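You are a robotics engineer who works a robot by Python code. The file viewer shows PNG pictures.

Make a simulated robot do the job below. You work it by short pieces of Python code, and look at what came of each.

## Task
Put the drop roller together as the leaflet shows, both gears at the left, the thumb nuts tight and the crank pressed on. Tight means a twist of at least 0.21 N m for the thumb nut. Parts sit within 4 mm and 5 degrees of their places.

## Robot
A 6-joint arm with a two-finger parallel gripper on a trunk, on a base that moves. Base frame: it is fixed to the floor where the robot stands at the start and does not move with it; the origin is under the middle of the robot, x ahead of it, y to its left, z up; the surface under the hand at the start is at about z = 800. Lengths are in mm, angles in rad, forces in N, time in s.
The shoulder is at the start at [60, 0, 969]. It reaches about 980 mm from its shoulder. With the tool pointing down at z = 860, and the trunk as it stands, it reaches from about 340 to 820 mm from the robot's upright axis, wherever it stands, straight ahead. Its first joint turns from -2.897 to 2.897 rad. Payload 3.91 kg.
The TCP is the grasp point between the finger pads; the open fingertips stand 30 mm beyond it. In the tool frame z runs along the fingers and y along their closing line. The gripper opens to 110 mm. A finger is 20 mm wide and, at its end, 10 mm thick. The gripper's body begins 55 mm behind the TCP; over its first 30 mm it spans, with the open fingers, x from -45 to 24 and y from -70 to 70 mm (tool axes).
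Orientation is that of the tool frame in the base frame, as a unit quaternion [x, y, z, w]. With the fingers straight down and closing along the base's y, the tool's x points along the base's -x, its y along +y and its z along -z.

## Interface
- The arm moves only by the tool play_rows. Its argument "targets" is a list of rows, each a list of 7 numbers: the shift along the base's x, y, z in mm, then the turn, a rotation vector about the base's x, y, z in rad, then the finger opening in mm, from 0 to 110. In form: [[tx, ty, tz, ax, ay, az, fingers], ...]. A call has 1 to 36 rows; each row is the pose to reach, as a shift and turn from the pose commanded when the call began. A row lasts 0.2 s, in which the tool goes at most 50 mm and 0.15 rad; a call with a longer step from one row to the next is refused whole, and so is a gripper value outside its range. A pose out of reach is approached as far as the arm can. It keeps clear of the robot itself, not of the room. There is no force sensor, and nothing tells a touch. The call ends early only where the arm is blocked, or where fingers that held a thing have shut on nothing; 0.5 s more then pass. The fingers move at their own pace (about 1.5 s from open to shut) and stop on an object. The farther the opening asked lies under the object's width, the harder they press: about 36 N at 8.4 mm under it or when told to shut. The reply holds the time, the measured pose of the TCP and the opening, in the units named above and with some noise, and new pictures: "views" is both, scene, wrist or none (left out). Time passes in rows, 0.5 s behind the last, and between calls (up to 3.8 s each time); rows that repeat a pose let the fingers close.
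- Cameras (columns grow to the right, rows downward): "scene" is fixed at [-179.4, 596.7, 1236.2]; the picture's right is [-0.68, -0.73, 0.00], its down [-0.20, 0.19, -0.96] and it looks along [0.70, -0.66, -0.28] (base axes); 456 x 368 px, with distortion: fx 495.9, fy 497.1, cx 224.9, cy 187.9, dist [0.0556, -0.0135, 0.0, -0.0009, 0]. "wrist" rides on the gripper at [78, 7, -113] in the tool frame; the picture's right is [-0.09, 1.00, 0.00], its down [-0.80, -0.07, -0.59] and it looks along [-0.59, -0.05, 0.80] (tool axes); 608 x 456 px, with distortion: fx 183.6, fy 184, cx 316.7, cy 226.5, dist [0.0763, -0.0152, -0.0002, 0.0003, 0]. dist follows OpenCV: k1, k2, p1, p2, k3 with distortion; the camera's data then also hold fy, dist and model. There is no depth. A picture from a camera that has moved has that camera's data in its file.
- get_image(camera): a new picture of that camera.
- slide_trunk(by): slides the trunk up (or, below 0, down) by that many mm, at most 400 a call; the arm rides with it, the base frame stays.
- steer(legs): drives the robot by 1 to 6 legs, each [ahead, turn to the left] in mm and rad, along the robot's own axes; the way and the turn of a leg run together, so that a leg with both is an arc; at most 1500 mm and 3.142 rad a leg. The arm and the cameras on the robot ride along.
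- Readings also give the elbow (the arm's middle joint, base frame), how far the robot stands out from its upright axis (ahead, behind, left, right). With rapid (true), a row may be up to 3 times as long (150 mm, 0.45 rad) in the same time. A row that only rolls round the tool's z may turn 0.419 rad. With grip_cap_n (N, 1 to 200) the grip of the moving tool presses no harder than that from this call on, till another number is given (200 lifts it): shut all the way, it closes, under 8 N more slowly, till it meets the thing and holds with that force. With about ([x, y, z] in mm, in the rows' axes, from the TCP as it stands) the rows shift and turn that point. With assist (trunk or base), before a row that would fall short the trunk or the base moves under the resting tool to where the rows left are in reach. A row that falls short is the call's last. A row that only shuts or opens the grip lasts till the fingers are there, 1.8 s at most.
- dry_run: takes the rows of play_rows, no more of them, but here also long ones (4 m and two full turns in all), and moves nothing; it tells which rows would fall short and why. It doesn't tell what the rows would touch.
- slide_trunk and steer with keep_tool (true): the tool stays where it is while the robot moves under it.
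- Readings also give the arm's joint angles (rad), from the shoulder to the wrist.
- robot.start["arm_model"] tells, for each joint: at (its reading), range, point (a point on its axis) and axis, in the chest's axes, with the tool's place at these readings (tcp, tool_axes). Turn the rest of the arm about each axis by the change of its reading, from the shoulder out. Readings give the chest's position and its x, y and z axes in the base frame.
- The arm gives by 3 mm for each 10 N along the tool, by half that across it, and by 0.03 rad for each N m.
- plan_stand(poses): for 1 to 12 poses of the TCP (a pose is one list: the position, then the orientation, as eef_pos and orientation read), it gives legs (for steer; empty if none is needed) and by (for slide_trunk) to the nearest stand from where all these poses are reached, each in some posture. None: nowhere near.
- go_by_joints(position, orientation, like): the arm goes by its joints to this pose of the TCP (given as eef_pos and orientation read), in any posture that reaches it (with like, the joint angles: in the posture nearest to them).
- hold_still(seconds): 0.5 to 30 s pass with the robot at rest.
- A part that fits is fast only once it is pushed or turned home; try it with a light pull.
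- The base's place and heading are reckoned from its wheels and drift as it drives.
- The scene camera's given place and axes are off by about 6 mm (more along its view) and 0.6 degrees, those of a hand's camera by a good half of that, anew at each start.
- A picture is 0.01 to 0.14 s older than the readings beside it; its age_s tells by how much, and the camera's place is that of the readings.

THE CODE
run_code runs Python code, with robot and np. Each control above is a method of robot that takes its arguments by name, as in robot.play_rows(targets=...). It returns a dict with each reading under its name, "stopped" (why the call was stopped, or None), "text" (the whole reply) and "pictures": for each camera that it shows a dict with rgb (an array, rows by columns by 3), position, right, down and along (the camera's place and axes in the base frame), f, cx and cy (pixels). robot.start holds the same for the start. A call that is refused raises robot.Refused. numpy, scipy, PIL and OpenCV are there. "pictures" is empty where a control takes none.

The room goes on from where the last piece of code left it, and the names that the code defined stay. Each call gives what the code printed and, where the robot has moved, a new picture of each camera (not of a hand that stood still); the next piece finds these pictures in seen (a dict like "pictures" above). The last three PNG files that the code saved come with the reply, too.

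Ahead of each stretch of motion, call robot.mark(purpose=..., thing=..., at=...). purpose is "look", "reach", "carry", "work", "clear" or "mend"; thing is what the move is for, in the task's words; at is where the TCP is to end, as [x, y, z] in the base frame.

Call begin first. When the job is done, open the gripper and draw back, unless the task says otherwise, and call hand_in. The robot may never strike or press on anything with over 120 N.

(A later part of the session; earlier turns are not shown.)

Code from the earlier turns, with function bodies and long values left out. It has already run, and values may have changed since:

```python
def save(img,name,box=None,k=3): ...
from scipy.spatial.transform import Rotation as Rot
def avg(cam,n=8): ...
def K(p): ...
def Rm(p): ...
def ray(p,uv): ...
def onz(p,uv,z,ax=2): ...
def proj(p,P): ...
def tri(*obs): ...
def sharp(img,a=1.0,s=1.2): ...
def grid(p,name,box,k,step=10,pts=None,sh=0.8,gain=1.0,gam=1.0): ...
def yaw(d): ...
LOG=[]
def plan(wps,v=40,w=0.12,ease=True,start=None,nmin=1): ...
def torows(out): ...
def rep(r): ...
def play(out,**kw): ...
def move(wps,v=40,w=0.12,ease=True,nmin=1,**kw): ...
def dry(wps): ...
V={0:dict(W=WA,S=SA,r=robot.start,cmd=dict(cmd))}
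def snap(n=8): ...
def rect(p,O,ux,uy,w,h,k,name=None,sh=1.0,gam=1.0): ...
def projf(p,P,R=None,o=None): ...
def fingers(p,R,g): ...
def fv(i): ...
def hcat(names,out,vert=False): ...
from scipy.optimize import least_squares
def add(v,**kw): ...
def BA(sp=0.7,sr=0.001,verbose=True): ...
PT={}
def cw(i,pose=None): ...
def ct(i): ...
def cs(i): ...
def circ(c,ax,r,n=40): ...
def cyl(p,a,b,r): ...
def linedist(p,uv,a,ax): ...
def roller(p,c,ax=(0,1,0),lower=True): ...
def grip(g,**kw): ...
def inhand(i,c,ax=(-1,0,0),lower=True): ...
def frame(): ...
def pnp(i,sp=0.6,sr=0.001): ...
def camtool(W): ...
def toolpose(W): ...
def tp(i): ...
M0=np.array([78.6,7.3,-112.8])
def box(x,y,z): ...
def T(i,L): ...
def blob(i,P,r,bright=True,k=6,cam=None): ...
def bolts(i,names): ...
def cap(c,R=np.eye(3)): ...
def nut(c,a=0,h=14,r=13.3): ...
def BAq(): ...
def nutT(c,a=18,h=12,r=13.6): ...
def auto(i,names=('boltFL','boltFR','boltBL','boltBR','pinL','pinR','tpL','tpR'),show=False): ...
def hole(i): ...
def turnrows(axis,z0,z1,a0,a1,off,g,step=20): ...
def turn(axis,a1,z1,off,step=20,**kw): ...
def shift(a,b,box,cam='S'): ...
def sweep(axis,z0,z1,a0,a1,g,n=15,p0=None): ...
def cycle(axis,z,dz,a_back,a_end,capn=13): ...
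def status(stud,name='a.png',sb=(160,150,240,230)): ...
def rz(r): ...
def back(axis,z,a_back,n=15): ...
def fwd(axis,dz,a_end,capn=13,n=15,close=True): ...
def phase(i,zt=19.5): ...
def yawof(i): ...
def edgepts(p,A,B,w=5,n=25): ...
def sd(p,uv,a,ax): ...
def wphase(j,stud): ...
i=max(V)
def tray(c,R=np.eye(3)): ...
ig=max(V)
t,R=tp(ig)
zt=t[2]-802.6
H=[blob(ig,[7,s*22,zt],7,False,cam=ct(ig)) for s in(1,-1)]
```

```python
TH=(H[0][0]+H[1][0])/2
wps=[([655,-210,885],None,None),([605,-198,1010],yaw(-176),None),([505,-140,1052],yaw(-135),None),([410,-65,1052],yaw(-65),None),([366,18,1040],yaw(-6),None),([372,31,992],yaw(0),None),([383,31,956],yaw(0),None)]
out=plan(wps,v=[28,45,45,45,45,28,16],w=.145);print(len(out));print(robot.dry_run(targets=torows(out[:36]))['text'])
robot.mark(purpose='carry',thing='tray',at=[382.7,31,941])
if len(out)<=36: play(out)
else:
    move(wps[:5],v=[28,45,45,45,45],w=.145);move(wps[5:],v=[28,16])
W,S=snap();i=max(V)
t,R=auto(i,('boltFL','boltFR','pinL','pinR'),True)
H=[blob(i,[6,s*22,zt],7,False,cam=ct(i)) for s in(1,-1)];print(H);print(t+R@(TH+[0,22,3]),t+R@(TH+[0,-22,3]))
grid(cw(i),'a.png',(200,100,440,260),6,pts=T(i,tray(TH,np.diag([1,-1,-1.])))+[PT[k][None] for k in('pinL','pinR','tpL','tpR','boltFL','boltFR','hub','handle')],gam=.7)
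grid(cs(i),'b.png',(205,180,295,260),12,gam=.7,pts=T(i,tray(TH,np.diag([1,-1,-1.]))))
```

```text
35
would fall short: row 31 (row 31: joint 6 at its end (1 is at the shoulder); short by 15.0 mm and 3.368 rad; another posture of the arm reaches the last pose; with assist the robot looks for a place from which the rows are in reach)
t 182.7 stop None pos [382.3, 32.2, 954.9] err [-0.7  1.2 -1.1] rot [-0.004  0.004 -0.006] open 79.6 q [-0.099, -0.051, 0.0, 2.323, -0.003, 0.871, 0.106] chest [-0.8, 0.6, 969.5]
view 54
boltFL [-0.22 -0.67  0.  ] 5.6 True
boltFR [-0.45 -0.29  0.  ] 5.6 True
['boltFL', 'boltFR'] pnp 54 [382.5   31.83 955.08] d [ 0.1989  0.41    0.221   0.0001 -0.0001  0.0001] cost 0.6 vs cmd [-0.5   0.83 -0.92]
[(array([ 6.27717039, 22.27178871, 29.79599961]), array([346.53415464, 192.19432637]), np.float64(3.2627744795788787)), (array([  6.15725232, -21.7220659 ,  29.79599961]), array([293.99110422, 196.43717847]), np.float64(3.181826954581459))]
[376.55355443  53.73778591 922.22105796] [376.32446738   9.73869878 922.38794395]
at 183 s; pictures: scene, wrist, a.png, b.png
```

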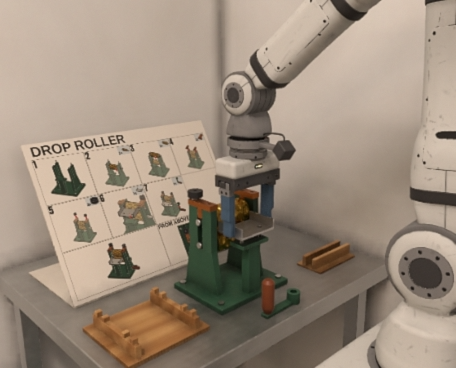

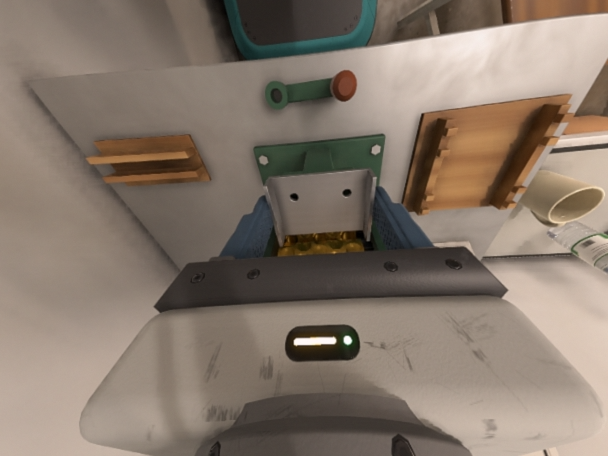

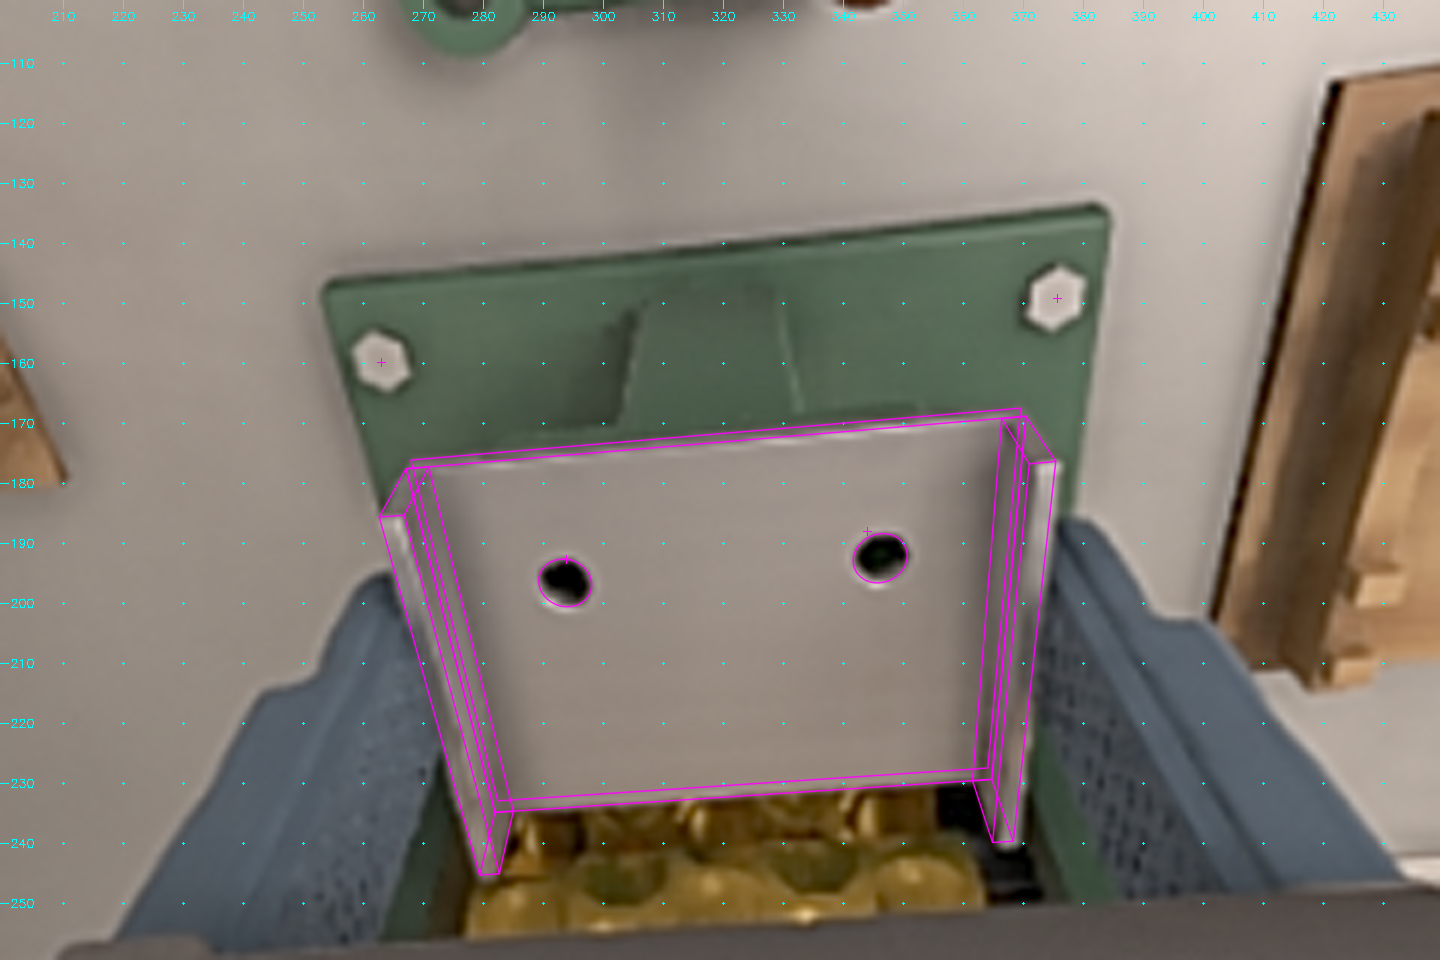

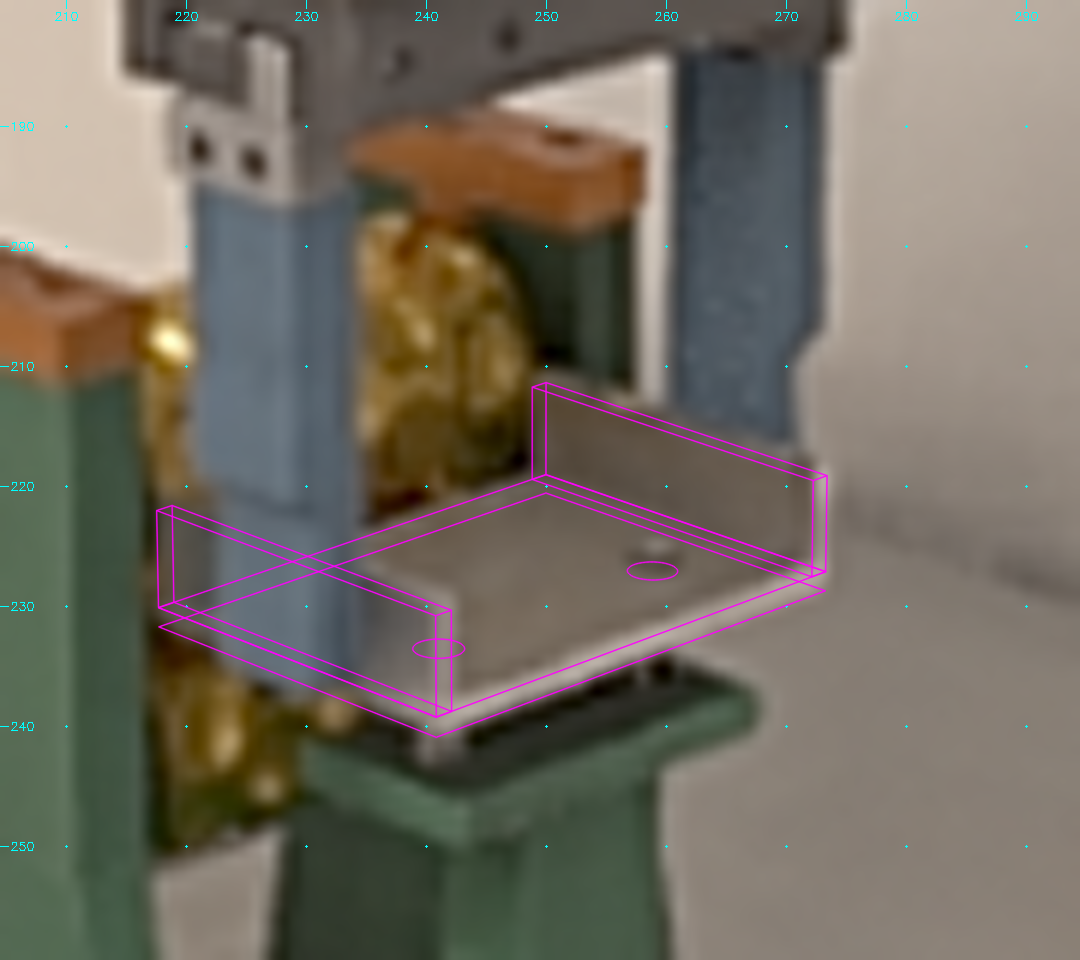

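```python
move([([383.3,30.5,950],yaw(0.1),None),([383.3,30.5,940.3],None,None)],v=[3,4])
W,S=snap();i=max(V)
t,R=auto(i,('boltFL','boltFR'),True);print(t+R@(TH+[0,22,3]),t+R@(TH+[0,-22,3]))
grid(cw(i),'a.png',(240,150,400,260),9,pts=T(i,tray(TH,np.diag([1,-1,-1.]))),gam=.7)
grid(cs(i),'b.png',(205,180,295,260),12,gam=.7)
grid(cw(i),'c.png',(250,55,375,125),11,gam=.7)
```

```text
t 184.2 stop None pos [382.9, 29.6, 941.2] err [-0.4 -0.9  0.9] rot [0.    0.    0.002] open 79.6 q [-0.093, -0.026, 0.0, 2.344, 0.0, 0.824, 0.089] chest [-1.0, 0.8, 969.7]
view 55
boltFL [-0.19 -0.69  0.  ] 5.6 True
boltFR [-0.29 -0.66  0.  ] 5.6 True
['boltFL', 'boltFR'] pnp 55 [382.78  30.51 941.58] d [ 0.1817  0.5542  0.0444  0.0002 -0.0001  0.0001] cost 0.6 vs cmd [-0.52  0.01  1.28]
[376.8114268   52.46292536 908.75496418] [376.95413272   8.46317786 908.79803053]
at 184 s; pictures: scene, wrist, a.png, b.png, c.png
```

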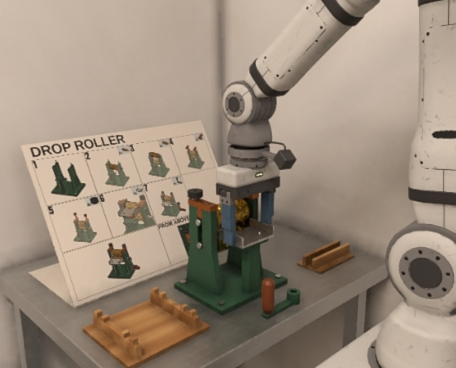

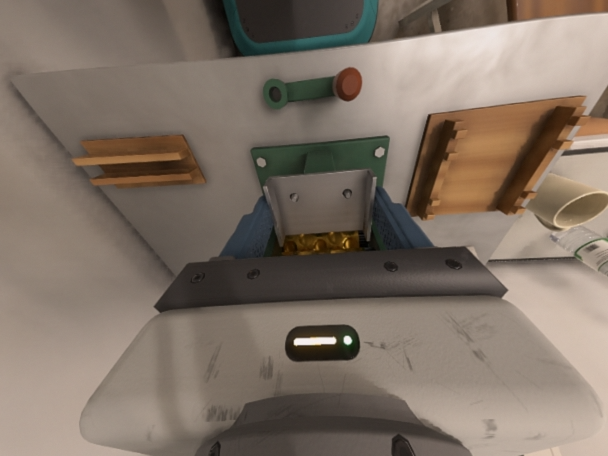

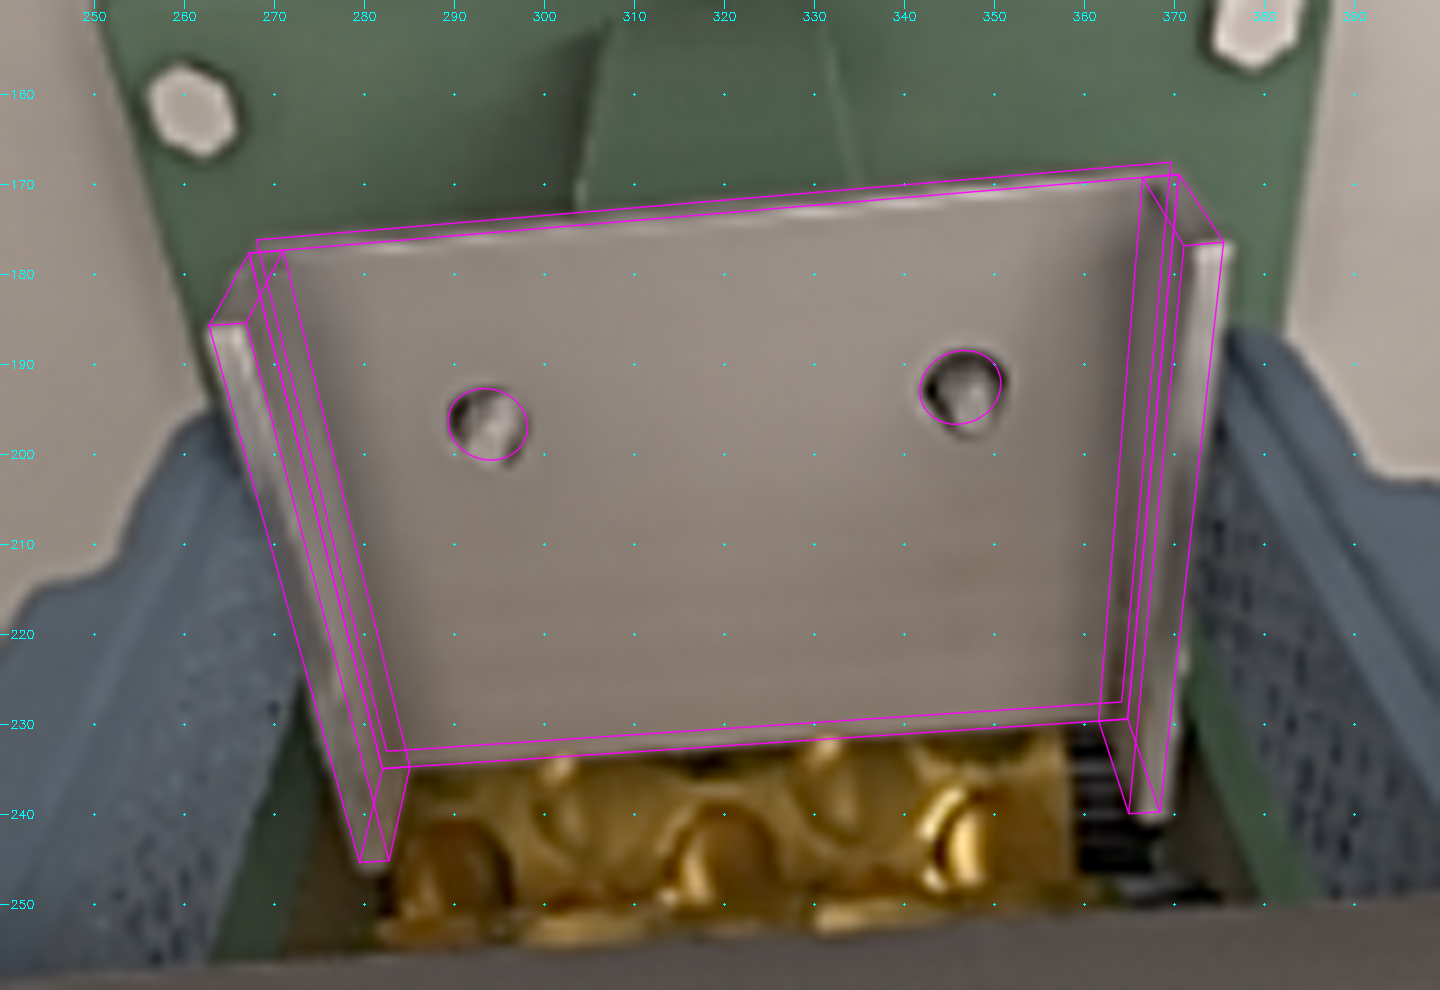

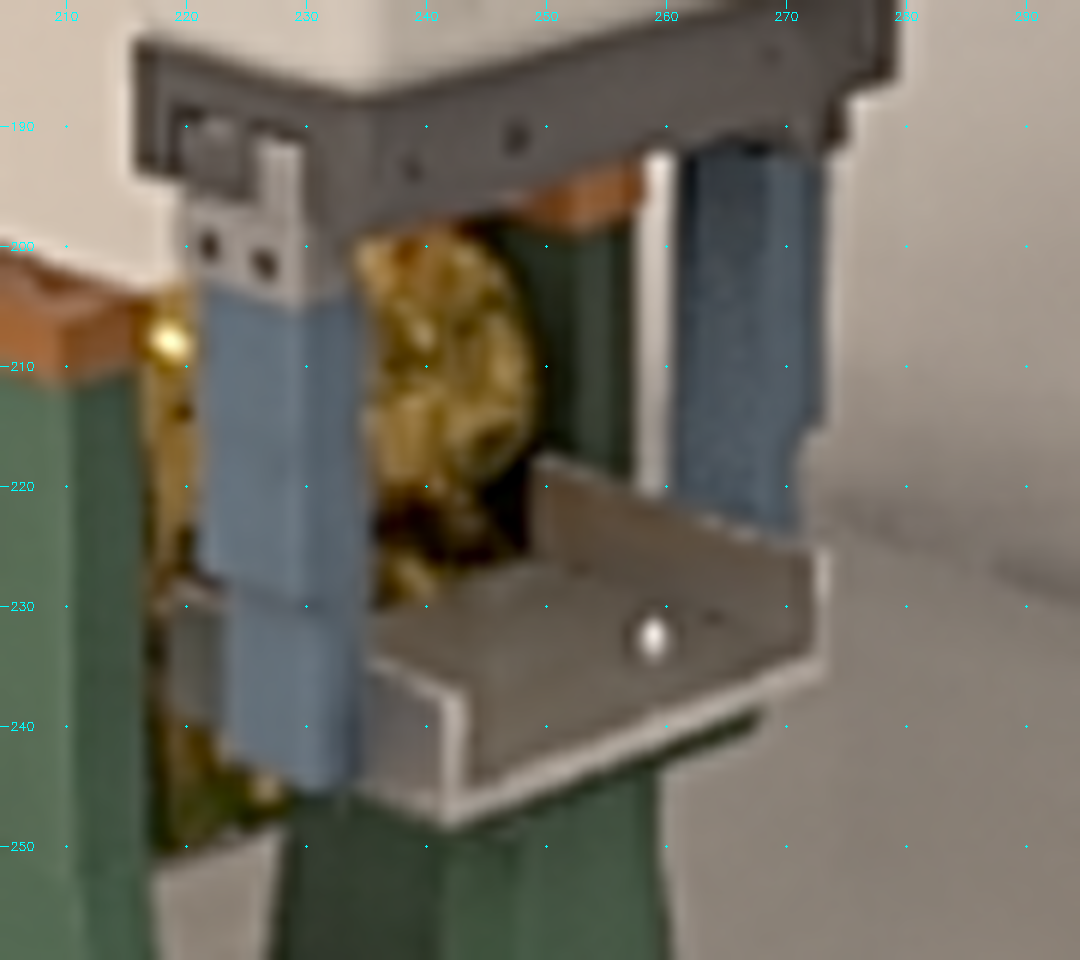

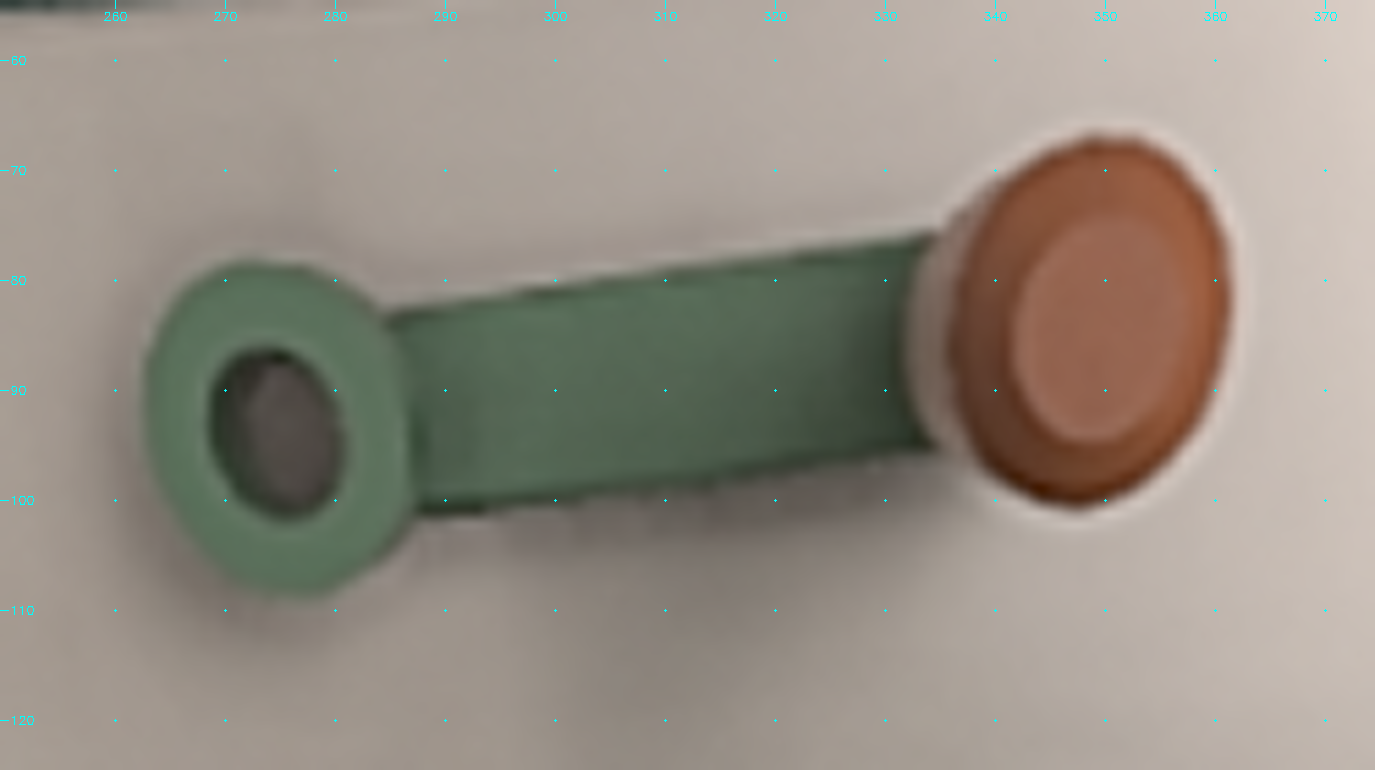

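```python
AM=robot.start['arm_model']
def fk(q,chest=(-.8,.6,969.5)):
    R=np.eye(3);t=np.zeros(3);pts=[]
    for j in range(7):
        a=np.array(AM['axis'][j]);p=np.array(AM['point'][j]);pts.append(R@p+t+chest)
        if np.linalg.norm(a)<.5: continue
        Rj=Rot.from_rotvec(a/np.linalg.norm(a)*(q[j]-AM['at'][j])).as_matrix();t=R@(p-Rj@p)+t;R=R@Rj
    return R@AM['tcp']+t+chest,R@np.array(AM['tool_axes']).T,pts
def ik(p,R,q0,chest=(-.8,.6,969.5)):
    def f(q): a,b,_=fk(q,chest);return np.r_[a-p,200*(Rot.from_matrix(b)*R.inv()).as_rotvec(),q[2]]
    return least_squares(f,q0).x
def sim(out,q=None,every=3,chest=(-.8,.6,969.5)):
    q=np.array(LOG[-1][1]['joint angles'] if q is None else q)
    for k,(p,R,g) in enumerate(out):
        q=ik(p,R,q,chest)
        if k%every==0 or k==len(out)-1: P=fk(q,chest)[2];print(k,p.round(0),q.round(2),'elbow',P[3].round(0),'wrist',P[5].round(0),'cam',(p+R.apply(M0)).round(0))
    return q
add(55,hub=(274.7,93.9),handle=(349.6,84.3));add(41,hub=(417.2,145.8),handle=(420.5,198.8))
BAq();print(PT['hub'],PT['handle'],onz(cw(55),(274.7,93.9),819.8),onz(cw(55),(349.6,84.3),866))
print([onz(cw(55),u,805.6).round(1) for u in((288,82.8),(332,76),(288,101.7),(332,95.7))])
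RX=lambda d:Rot.from_euler('x',d,degrees=True);RZ=lambda d:Rot.from_euler('z',d,degrees=True)
Rp=RZ(1.8)*RX(45)*yaw(-90);Rq=RX(45)*yaw(90)
Gp=np.array([310.4,-9.4,816.3]);Tp=Gp-Rp.apply([0,0,20]);Gq=np.array([444.5,-50,894.6]);Tq=Gq-Rq.apply([0,0,20]);print(Tp,Tq)
w1=[([383,30.5,975],None,92),([360,0,1000],yaw(-15),80),([335,-75,985],RX(20)*yaw(-55),55),(Tp-Rp.apply([0,0,70])+[0,0,15],Rp,44),(Tp,Rp,44)]
o1=plan(w1,v=35,w=.14);q=sim(o1)
w2=[(Tp+[0,-15,50],Rp,0),([370,-115,950],RX(35)*yaw(-30),0),([430,-115,950],RX(40)*yaw(60),0),(Tq+[0,-35,0],Rq,0),(Tq,Rq,0)]
o2=plan(w2,v=35,w=.14,start=dict(p=Tp,R=Rp,g=0));sim(o2,q)
print(robot.dry_run(targets=torows(o1))['text'])
```

```text
cost 121.1703883997272 963 453
x [-2.3141 -3.7453  2.972   0.0004 -0.0011  0.0027 -9.9304 13.5225  5.7668  0.0074  0.0069 -0.0063  1.1589 -0.4713 -0.3075] 
sd [0.2056 0.1702 0.9938 0.0008 0.0007 0.0007 1.8795 1.2267 2.0881 0.002  0.0019 0.0013 0.183  0.1715 0.9586]
8 rms 0.96 [('pinR', [-1.8, -2.7])]
41 rms 0.81 [('tpL', [0.5, -2.3])]
[310.19246386  -9.33375798 819.62598664] [308.2733035   59.00096086 866.02346731] [310.07951998  -9.07927334 819.8       ] [308.31354945  59.00065557 866.        ]
[array([302.6,   4. , 805.6]), array([301. ,  49.3, 805.6]), array([317.8,   1.1, 805.6]), array([316.5,  48.9, 805.6])]
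[310.84421521 -23.53515733 830.44213562] [444.5        -64.14213562 908.74213562]
0 [383.  30. 957.] [-0.09 -0.05  0.    2.32  0.    0.87  0.09] elbow [  77.    2. 1371.] wrist [ 383.   30. 1162.] cam [ 305.   38. 1070.]
3 [ 362.    3. 1000.] [-0.01 -0.17 -0.    2.3   0.    1.01  0.24] elbow [  29.    0. 1370.] wrist [ 362.    3. 1205.] cam [ 287.   28. 1112.]
6 [348. -36. 998.] [ 0.18 -0.18  0.    2.32  0.09  1.03  0.31] elbow [  24.    7. 1370.] wrist [ 350.  -53. 1202.] cam [ 286.    1. 1114.]
9 [340. -69. 990.] [ 0.41 -0.13  0.    2.32  0.27  1.08  0.27] elbow [  44.    7. 1371.] wrist [ 341. -122. 1188.] cam [ 293.  -38. 1116.]
12 [330. -75. 975.] [ 0.54 -0.07 -0.    2.34  0.41  1.15  0.33] elbow [  68.   -5. 1371.] wrist [ 331. -162. 1161.] cam [ 301.  -57. 1109.]
15 [318. -74. 935.] [ 0.66  0.1  -0.    2.38  0.55  1.2   0.41] elbow [ 121.  -48. 1364.] wrist [ 323. -204. 1094.] cam [ 317.  -85. 1072.]
18 [312. -70. 884.] [ 0.7   0.26 -0.    2.43  0.63  1.12  0.37] elbow [ 167.  -90. 1346.] wrist [ 316. -215. 1029.] cam [ 320.  -94. 1019.]
21 [311. -24. 830.] [0.58 0.38 0.   2.53 0.8  0.94 0.24] elbow [ 213. -101. 1327.] wrist [ 315. -168.  975.] cam [319. -47. 966.]
0 [311. -28. 847.] [ 0.59  0.33 -0.    2.52  0.76  0.98  0.29] elbow [ 197.  -93. 1335.] wrist [ 315. -173.  992.] cam [319. -52. 982.]
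3 [314. -53. 901.] [ 0.65  0.2  -0.    2.44  0.64  1.14  0.36] elbow [ 152.  -70. 1354.] wrist [ 320. -196. 1047.] cam [ 318.  -76. 1036.]
6 [333. -85. 930.] [0.66 0.16 0.   2.33 0.55 1.21 0.14] elbow [ 140.  -62. 1358.] wrist [ 341. -217. 1086.] cam [ 313. -101. 1065.]
9 [ 358. -110.  947.] [ 0.65  0.16 -0.    2.23  0.51  1.22 -0.21] elbow [ 140.  -61. 1358.] wrist [ 362. -230. 1113.] cam [ 307. -130. 1073.]
12 [ 376. -115.  950.] [ 0.64  0.17  0.    2.2   0.52  1.21 -0.52] elbow [ 145.  -63. 1357.] wrist [ 374. -233. 1118.] cam [ 306. -148. 1064.]
15 [ 390. -115.  950.] [ 0.62  0.2  -0.    2.17  0.54  1.21 -0.83] elbow [ 153.  -67. 1354.] wrist [ 386. -234. 1117.] cam [ 310. -168. 1049.]
18 [ 403. -115.  950.] [ 0.61  0.23  0.    2.13  0.56  1.23 -1.17] elbow [ 164.  -73. 1351.] wrist [ 399. -237. 1114.] cam [ 323. -192. 1032.]
21 [ 415. -115.  950.] [ 0.6   0.26  0.    2.09  0.57  1.25 -1.51] elbow [ 175.  -78. 1346.] wrist [ 413. -241. 1112.] cam [ 345. -214. 1015.]
24 [ 426. -115.  950.] [ 0.59  0.29  0.    2.06  0.58  1.27 -1.83] elbow [ 185.  -83. 1342.] wrist [ 426. -245. 1109.] cam [ 372. -231. 1001.]
27 [ 437. -113.  938.] [ 0.59  0.34  0.    2.04  0.62  1.28 -2.19] elbow [ 201.  -94. 1334.] wrist [ 436. -250. 1091.] cam [ 405. -242.  974.]
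30 [ 444. -100.  909.] [ 0.57  0.42 -0.    2.05  0.68  1.25 -2.55] elbow [ 225. -105. 1320.] wrist [ 444. -245. 1054.] cam [ 437. -236.  933.]
32 [444. -64. 909.] [ 0.5   0.39  0.    2.11  0.73  1.2  -2.54] elbow [ 222.  -88. 1326.] wrist [ 445. -209. 1054.] cam [ 437. -199.  933.]
every row is in reach
at 184 s; pictures: scene, wrist
```

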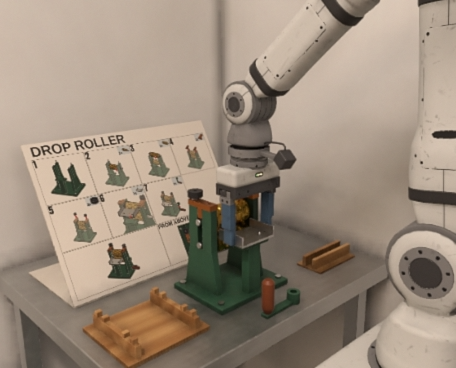

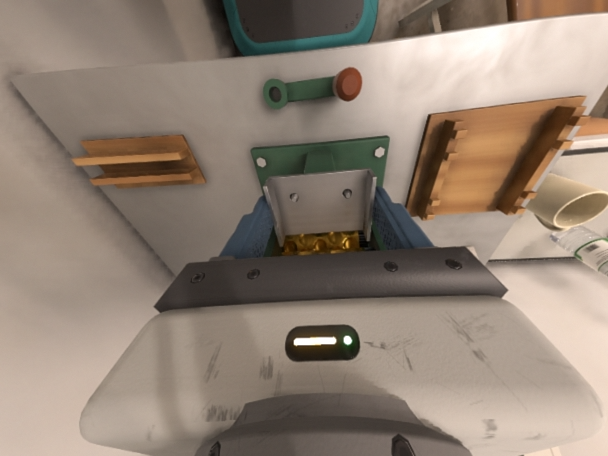

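```python
ENV={'table':([281,-278,700],[792,330,799.5]),'wall':([-500,-400,0],[900,-287,2000]),'plate':([362,-54,799],[493,116,816]),'cheekR':([405,-28.5,799],[484,-14,890]),'prongR':([414,-35,890],[478,-12,991]),'cheekL':([405,73,799],[484,97,991]),'rolls':([421,-14,870],[468,76,962]),
'tray':([358,-9.5,902],[417,71.5,927]),'post':([369,15,799],[385,47,908]),'shaft':([438,-53.5,888],[451,-28,901]),'rack':([342,-250,799],[402,-130,827])}
def bp(x,y,z,n=4): return np.array(np.meshgrid(np.linspace(*x,n),np.linspace(*y,n),np.linspace(*z,n))).reshape(3,-1).T
def handpts(g):
    P=[(bp((-24,24),(-56,56),(-110,-55),6),0),(bp((-45,-24),(-22,22),(-105,-55)),0),(np.array([[86,7,-125.]]),24),(np.array([[0,0,-205.]]),46),(np.array([[0,0,-140.]]),38)]
    for s in(1,-1): P+=[(bp((-10,10),(s*(g/2+1),s*(g/2+11)),(0,30)),0),(bp((-11,11),(s*(g/2+1),s*(g/2+16)),(-55,0)),0)]
    return P
def clear(out,held=None,g=None):
    best={}
    for k,(p,R,gg) in enumerate(out):
        for tag,L in(('hand',handpts(g or gg)),('held',held or [])):
            for P,r in L:
                Q=p+R.apply(P)
                for nme,(a,b) in ENV.items():
                    d=np.linalg.norm(np.maximum(np.maximum(np.array(a)-Q,Q-np.array(b)),0),axis=1).min()-r
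                    if d<best.get((tag,nme),(1e9,))[0]: best[tag,nme]=(round(float(d),1),k)
    print({k:v for k,v in best.items() if v[0]<30})
Rp=RZ(1.7)*RX(50)*yaw(-90);Rq=RX(40)*yaw(90)
Gp=np.array([310.2,-9.2,816.3]);Tp=Gp-Rp.apply([0,0,20]);Gq=np.array([444.5,-50.4,894.6]);Tq=Gq-Rq.apply([0,0,20]);print(Tp,Tq)
C0=np.array([310.2,-9.2,799.6]);cr=np.vstack([bp((-13,13),(-13,13),(0,20)),bp((-8,8),(0,77),(0,6),6),bp((-11,11),(57,79.5),(6,66.5))])
held=[(Rp.inv().apply(C0+RZ(1.7).apply(cr)-Tp),0)]
w1=[([383.3,30.5,972],None,92),([358,5,995],yaw(-12),85),([325,-45,965],RX(25)*yaw(-55),55),(Tp+[0,-10,50],Rp,44)]
o1=plan(w1+[(Tp,Rp,44)],v=30,w=.14);q=sim(o1);clear(o1)
w2=[(Tp+[0,-3,35],Rp,0),([325,-55,915],RX(42)*yaw(-65),0),([375,-92,945],RX(32)*yaw(0),0),([430,-95,930],RX(36)*yaw(72),0),(Tq+[0,-26,0],Rq,0)]
o2=plan(w2,v=30,w=.14,start=dict(p=Tp,R=Rp,g=0));sim(o2,q);clear(o2,held,26);clear([(Tq,Rq,26)],held)
print(robot.dry_run(targets=torows(o1))['text'])
```

```text
[310.65451323 -24.51414553 829.15575219] [444.5        -63.25575219 909.92088886]
0 [383.  30. 955.] [-0.09 -0.05  0.    2.32  0.    0.87  0.09] elbow [  78.    2. 1371.] wrist [ 383.   30. 1160.] cam [ 305.   38. 1068.]
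3 [356.   3. 995.] [-0.01 -0.18  0.    2.33  0.    0.99  0.24] elbow [  25.    0. 1370.] wrist [ 356.    2. 1200.] cam [ 281.   28. 1108.]
6 [340. -24. 989.] [ 0.17 -0.19 -0.    2.36  0.14  1.01  0.29] elbow [  21.    7. 1370.] wrist [ 343.  -49. 1192.] cam [ 278.    8. 1107.]
9 [330. -42. 974.] [ 0.39 -0.14 -0.    2.39  0.36  1.06  0.23] elbow [  43.    7. 1371.] wrist [ 331. -110. 1168.] cam [ 282.  -20. 1102.]
12 [321. -44. 954.] [ 0.51 -0.05 -0.    2.42  0.51  1.11  0.27] elbow [  75.   -8. 1371.] wrist [ 323. -147. 1131.] cam [ 292.  -38. 1089.]
15 [313. -40. 916.] [ 0.62  0.15 -0.    2.45  0.65  1.17  0.35] elbow [ 137.  -55. 1360.] wrist [ 319. -184. 1062.] cam [ 313.  -63. 1052.]
18 [311. -32. 865.] [ 0.64  0.33 -0.    2.49  0.75  1.09  0.28] elbow [ 192.  -98. 1336.] wrist [ 315. -189.  996.] cam [319. -68. 997.]
20 [311. -25. 829.] [0.62 0.44 0.   2.5  0.81 1.   0.19] elbow [ 225. -117. 1316.] wrist [ 315. -181.  961.] cam [319. -60. 962.]
{('hand', 'table'): (2.7, 20), ('hand', 'plate'): (14.0, 20), ('hand', 'prongR'): (19.6, 0), ('hand', 'cheekL'): (10.8, 0), ('hand', 'rolls'): (26.6, 0), ('hand', 'tray'): (0.0, 0), ('hand', 'post'): (27.1, 0), ('hand', 'rack'): (27.1, 20)}
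0 [311. -25. 844.] [ 0.62  0.39 -0.    2.5   0.79  1.04  0.23] elbow [ 212. -108. 1325.] wrist [ 315. -182.  975.] cam [319. -61. 976.]
3 [316. -41. 897.] [0.63 0.22 0.   2.46 0.69 1.14 0.23] elbow [ 158.  -72. 1352.] wrist [ 320. -189. 1038.] cam [ 310.  -68. 1032.]
6 [330. -61. 921.] [ 0.62  0.14 -0.    2.4   0.62  1.14 -0.02] elbow [ 135.  -54. 1361.] wrist [ 329. -194. 1076.] cam [ 295.  -80. 1052.]
9 [344. -75. 933.] [ 0.61  0.12 -0.    2.34  0.57  1.15 -0.28] elbow [ 130.  -49. 1362.] wrist [ 344. -198. 1097.] cam [ 288.  -98. 1057.]
12 [359. -86. 942.] [ 0.59  0.12 -0.    2.29  0.53  1.15 -0.56] elbow [ 132.  -48. 1362.] wrist [ 361. -201. 1112.] cam [ 289. -122. 1055.]
15 [374. -92. 945.] [ 0.57  0.14 -0.    2.25  0.51  1.14 -0.86] elbow [ 136.  -49. 1361.] wrist [ 374. -201. 1119.] cam [ 296. -144. 1045.]
18 [388. -93. 944.] [ 0.55  0.16  0.    2.22  0.53  1.13 -1.17] elbow [ 145.  -52. 1358.] wrist [ 387. -202. 1118.] cam [ 310. -166. 1031.]
21 [403. -94. 941.] [ 0.54  0.2   0.    2.18  0.54  1.14 -1.5 ] elbow [ 159.  -59. 1354.] wrist [ 402. -205. 1113.] cam [ 335. -190. 1013.]
24 [417. -95. 936.] [ 0.53  0.25 -0.    2.14  0.56  1.15 -1.85] elbow [ 175.  -67. 1348.] wrist [ 417. -210. 1105.] cam [ 368. -209.  995.]
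27 [432. -95. 928.] [ 0.53  0.3   0.    2.1   0.59  1.17 -2.19] elbow [ 192.  -77. 1341.] wrist [ 432. -217. 1093.] cam [ 404. -221.  975.]
30 [444. -89. 910.] [ 0.52  0.37 -0.    2.08  0.65  1.17 -2.5 ] elbow [ 215.  -89. 1329.] wrist [ 445. -221. 1067.] cam [ 437. -222.  946.]
{('hand', 'table'): (17.2, 0), ('hand', 'wall'): (20.0, 30), ('hand', 'plate'): (27.9, 0), ('hand', 'prongR'): (27.3, 23), ('hand', 'tray'): (19.1, 5), ('hand', 'shaft'): (11.6, 30), ('held', 'table'): (14.6, 0), ('held', 'plate'): (5.9, 30), ('held', 'prongR'): (24.7, 30), ('held', 'tray'): (27.6, 8), ('held', 'shaft'): (6.2, 30), ('held', 'rack'): (10.7, 28)}
{('hand', 'cheekR'): (8.5, 0), ('hand', 'prongR'): (1.3, 0), ('hand', 'rolls'): (22.3, 0), ('hand', 'tray'): (28.4, 0), ('hand', 'shaft'): (7.5, 0), ('held', 'table'): (15.6, 0), ('held', 'plate'): (0.0, 0), ('held', 'cheekR'): (5.2, 0), ('held', 'prongR'): (0.0, 0), ('held', 'rolls'): (19.7, 0), ('held', 'tray'): (28.2, 0), ('held', 'shaft'): (0.0, 0)}
every row is in reach
at 184 s; pictures: scene, wrist
```

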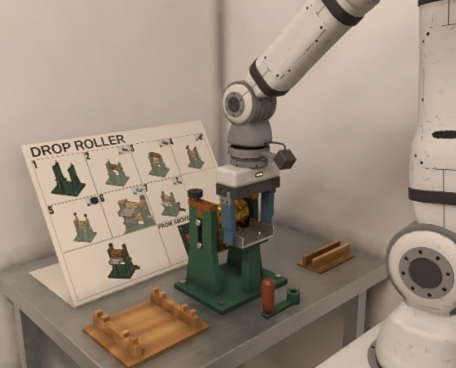

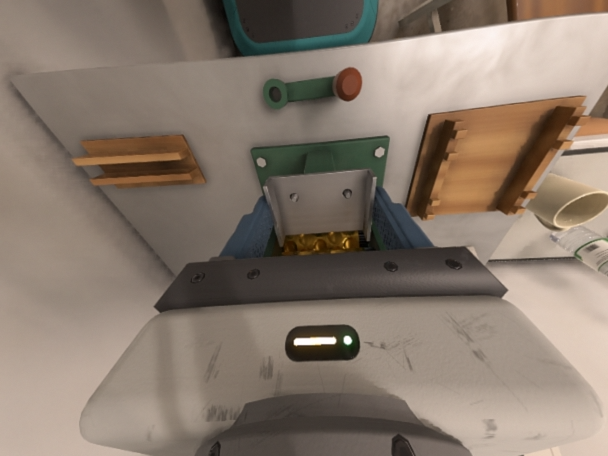

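```python
robot.mark(purpose='clear',thing='tray',at=[383,30,975])
r=grip(92)
assert r['opening']>88
robot.mark(purpose='reach',thing='crank',at=Tp.round(1).tolist())
move(w1,v=30,w=.14)
W,S=snap();i=max(V)
def crank(p,c,R):
    c=np.array(c,float);f=lambda v:c+R@np.array(v,float)
    return cyl(p,f([0,0,0]),f([0,0,20]),13)+[circ(f([0,0,20]),R[:,2],6.6),circ(f([0,68.3,66.4]),R[:,2],6.7)]+cyl(p,f([0,68.3,12]),f([0,68.3,60]),11)+[c+l@R.T for l in box((-8,8),(10,76.3),(0,6))]
t,R=auto(i,('boltFR',),True)
grid(cw(i),'a.png',(240,40,440,250),6,pts=crank(cw(i),C0,RZ(1.7).as_matrix()),gam=.7)
grid(cs(i),'b.png',(200,190,360,330),8,pts=crank(cs(i),C0,RZ(1.7).as_matrix())+tray([376.8,31,911.7],RZ(180).as_matrix()),gam=.7)
```

```text
t 184.8 stop None pos [384.0, 30.9, 939.7] err [ 0.7  0.4 -0.6] rot [0. 0. 0.] open 91.8 q [-0.093, -0.023, 0.0, 2.346, 0.0, 0.817, 0.091] chest [-0.9, 0.6, 969.4]
t 188.7 stop None pos [309.7, -35.6, 879.3] err [-1.  -1.1  0.1] rot [-0.005  0.001  0.001] open 43.0 q [0.644, 0.288, 0.0, 2.48, 0.717, 1.131, 0.323] chest [-1.0, 0.6, 969.6]
view 56
boltFR [-6.8  5.9  0. ] 5.9 False
[]
at 189 s; pictures: scene, wrist, a.png, b.png
```

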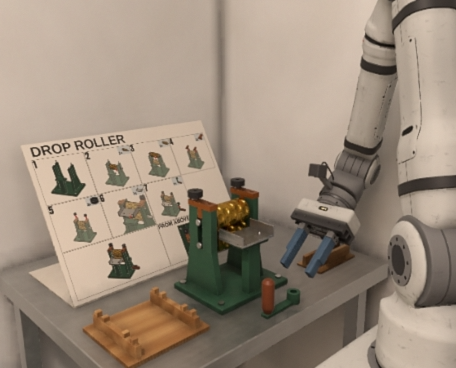

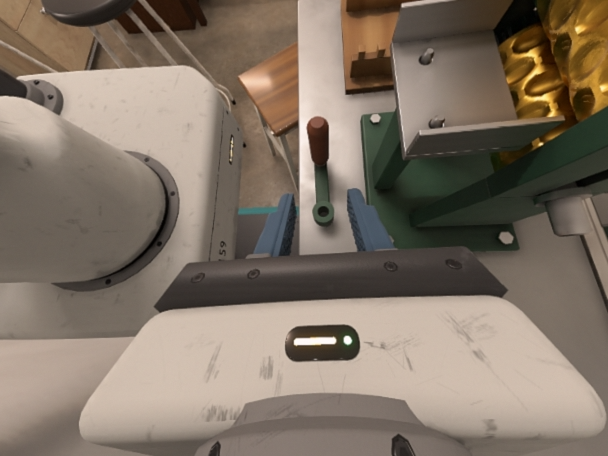

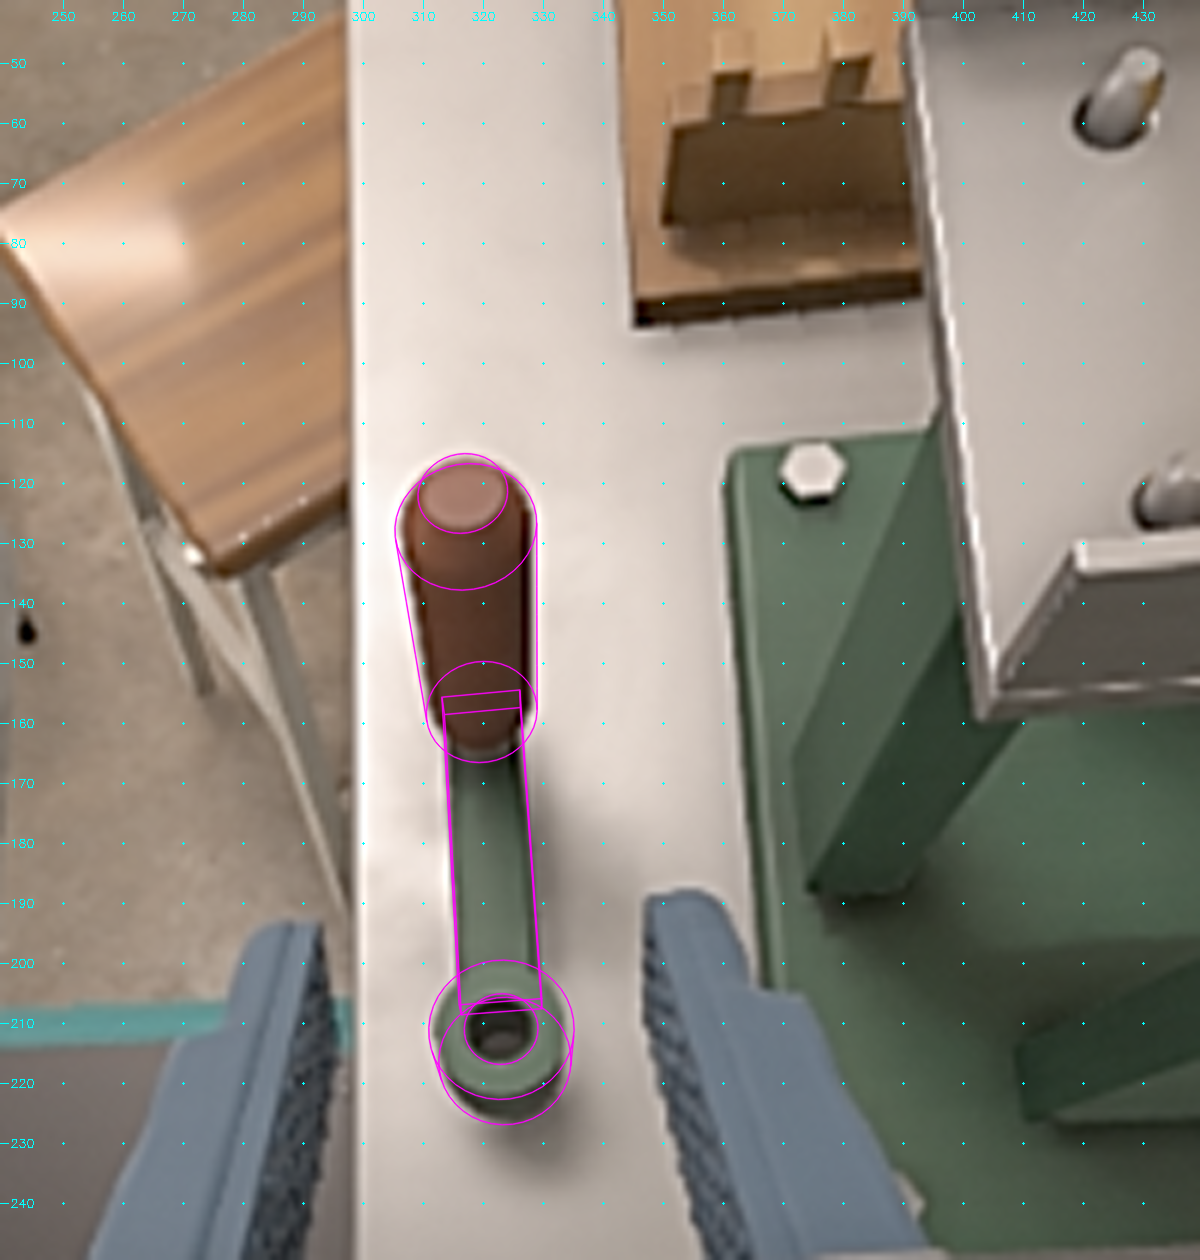

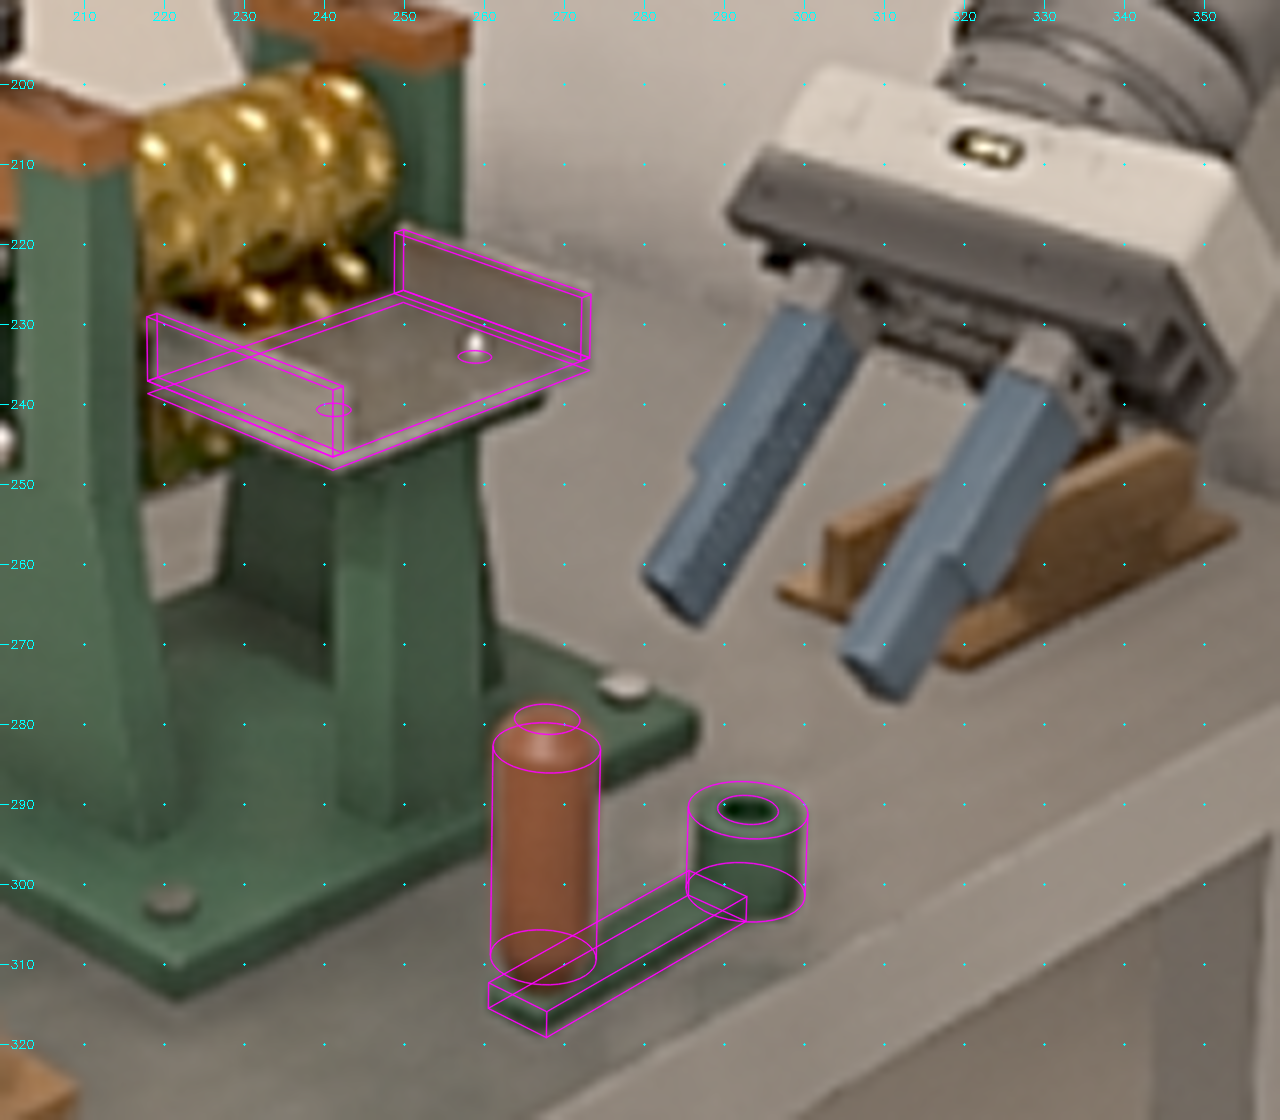

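```python
add(56,hub=(323,210.9),handle=(316.6,122.2),boltFL=(375,118.1),tpL=(429.6,50.2,.6),rackFR=(345.2,89.8,.6))
P,uv,r=blob(56,PT['boltBR'],8.5);print(P-PT['boltBR'],r);add(56,boltBR=uv)
def crank(p,c,R):
    c=np.array(c,float);f=lambda v:c+R@np.array(v,float)
    return cyl(p,f([0,0,0]),f([0,0,20]),12)+[circ(f([0,0,20]),R[:,2],6.3),circ(f([0,68.3,66.4]),R[:,2],6.3)]+cyl(p,f([0,68.3,12]),f([0,68.3,60]),10)+[c+l@R.T for l in box((-7.5,7.5),(10,75.8),(0,6))]
move([(Tp+[.5,-1,16],None,None),(Tp+[.5,0,.7],None,None)],v=[18,8])
grip(0)
W,S=snap();ig=i=max(V)
t,R=auto(i,('boltFR','boltFL'),True)
grid(cw(i),'a.png',(240,40,440,250),6,pts=crank(cw(i),C0,RZ(1.7).as_matrix()),gam=.7)
grid(cs(i),'b.png',(240,240,340,330),12,pts=crank(cs(i),C0,RZ(1.7).as_matrix()),gam=.7)
grid(cw(56),'c.png',(520,160,608,310),8,pts=roller(cw(56),[444.5,30.6,894.6]),gam=.7)
```

```text
[ 0.55143557 -0.44227353  0.        ] 5.726670954246745
t 190.1 stop None pos [311.2, -24.3, 827.5] err [ 0.   0.2 -2.4] rot [-0.005  0.001  0.001] open 43.0 q [0.616, 0.436, 0.0, 2.505, 0.808, 0.998, 0.192] chest [-0.7, 0.6, 969.6]
t 190.8 stop None pos [310.7, -24.1, 827.9] err [-0.5  0.4 -2. ] rot [ 0.001 -0.003  0.005] open 23.2 q [0.62, 0.436, 0.0, 2.506, 0.812, 1.002, 0.182] chest [-0.8, 0.6, 969.5]
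view 57
boltFL [-0.42  1.03  0.  ] 6.4 False
[]
at 191 s; pictures: scene, wrist, a.png, b.png, c.png
```

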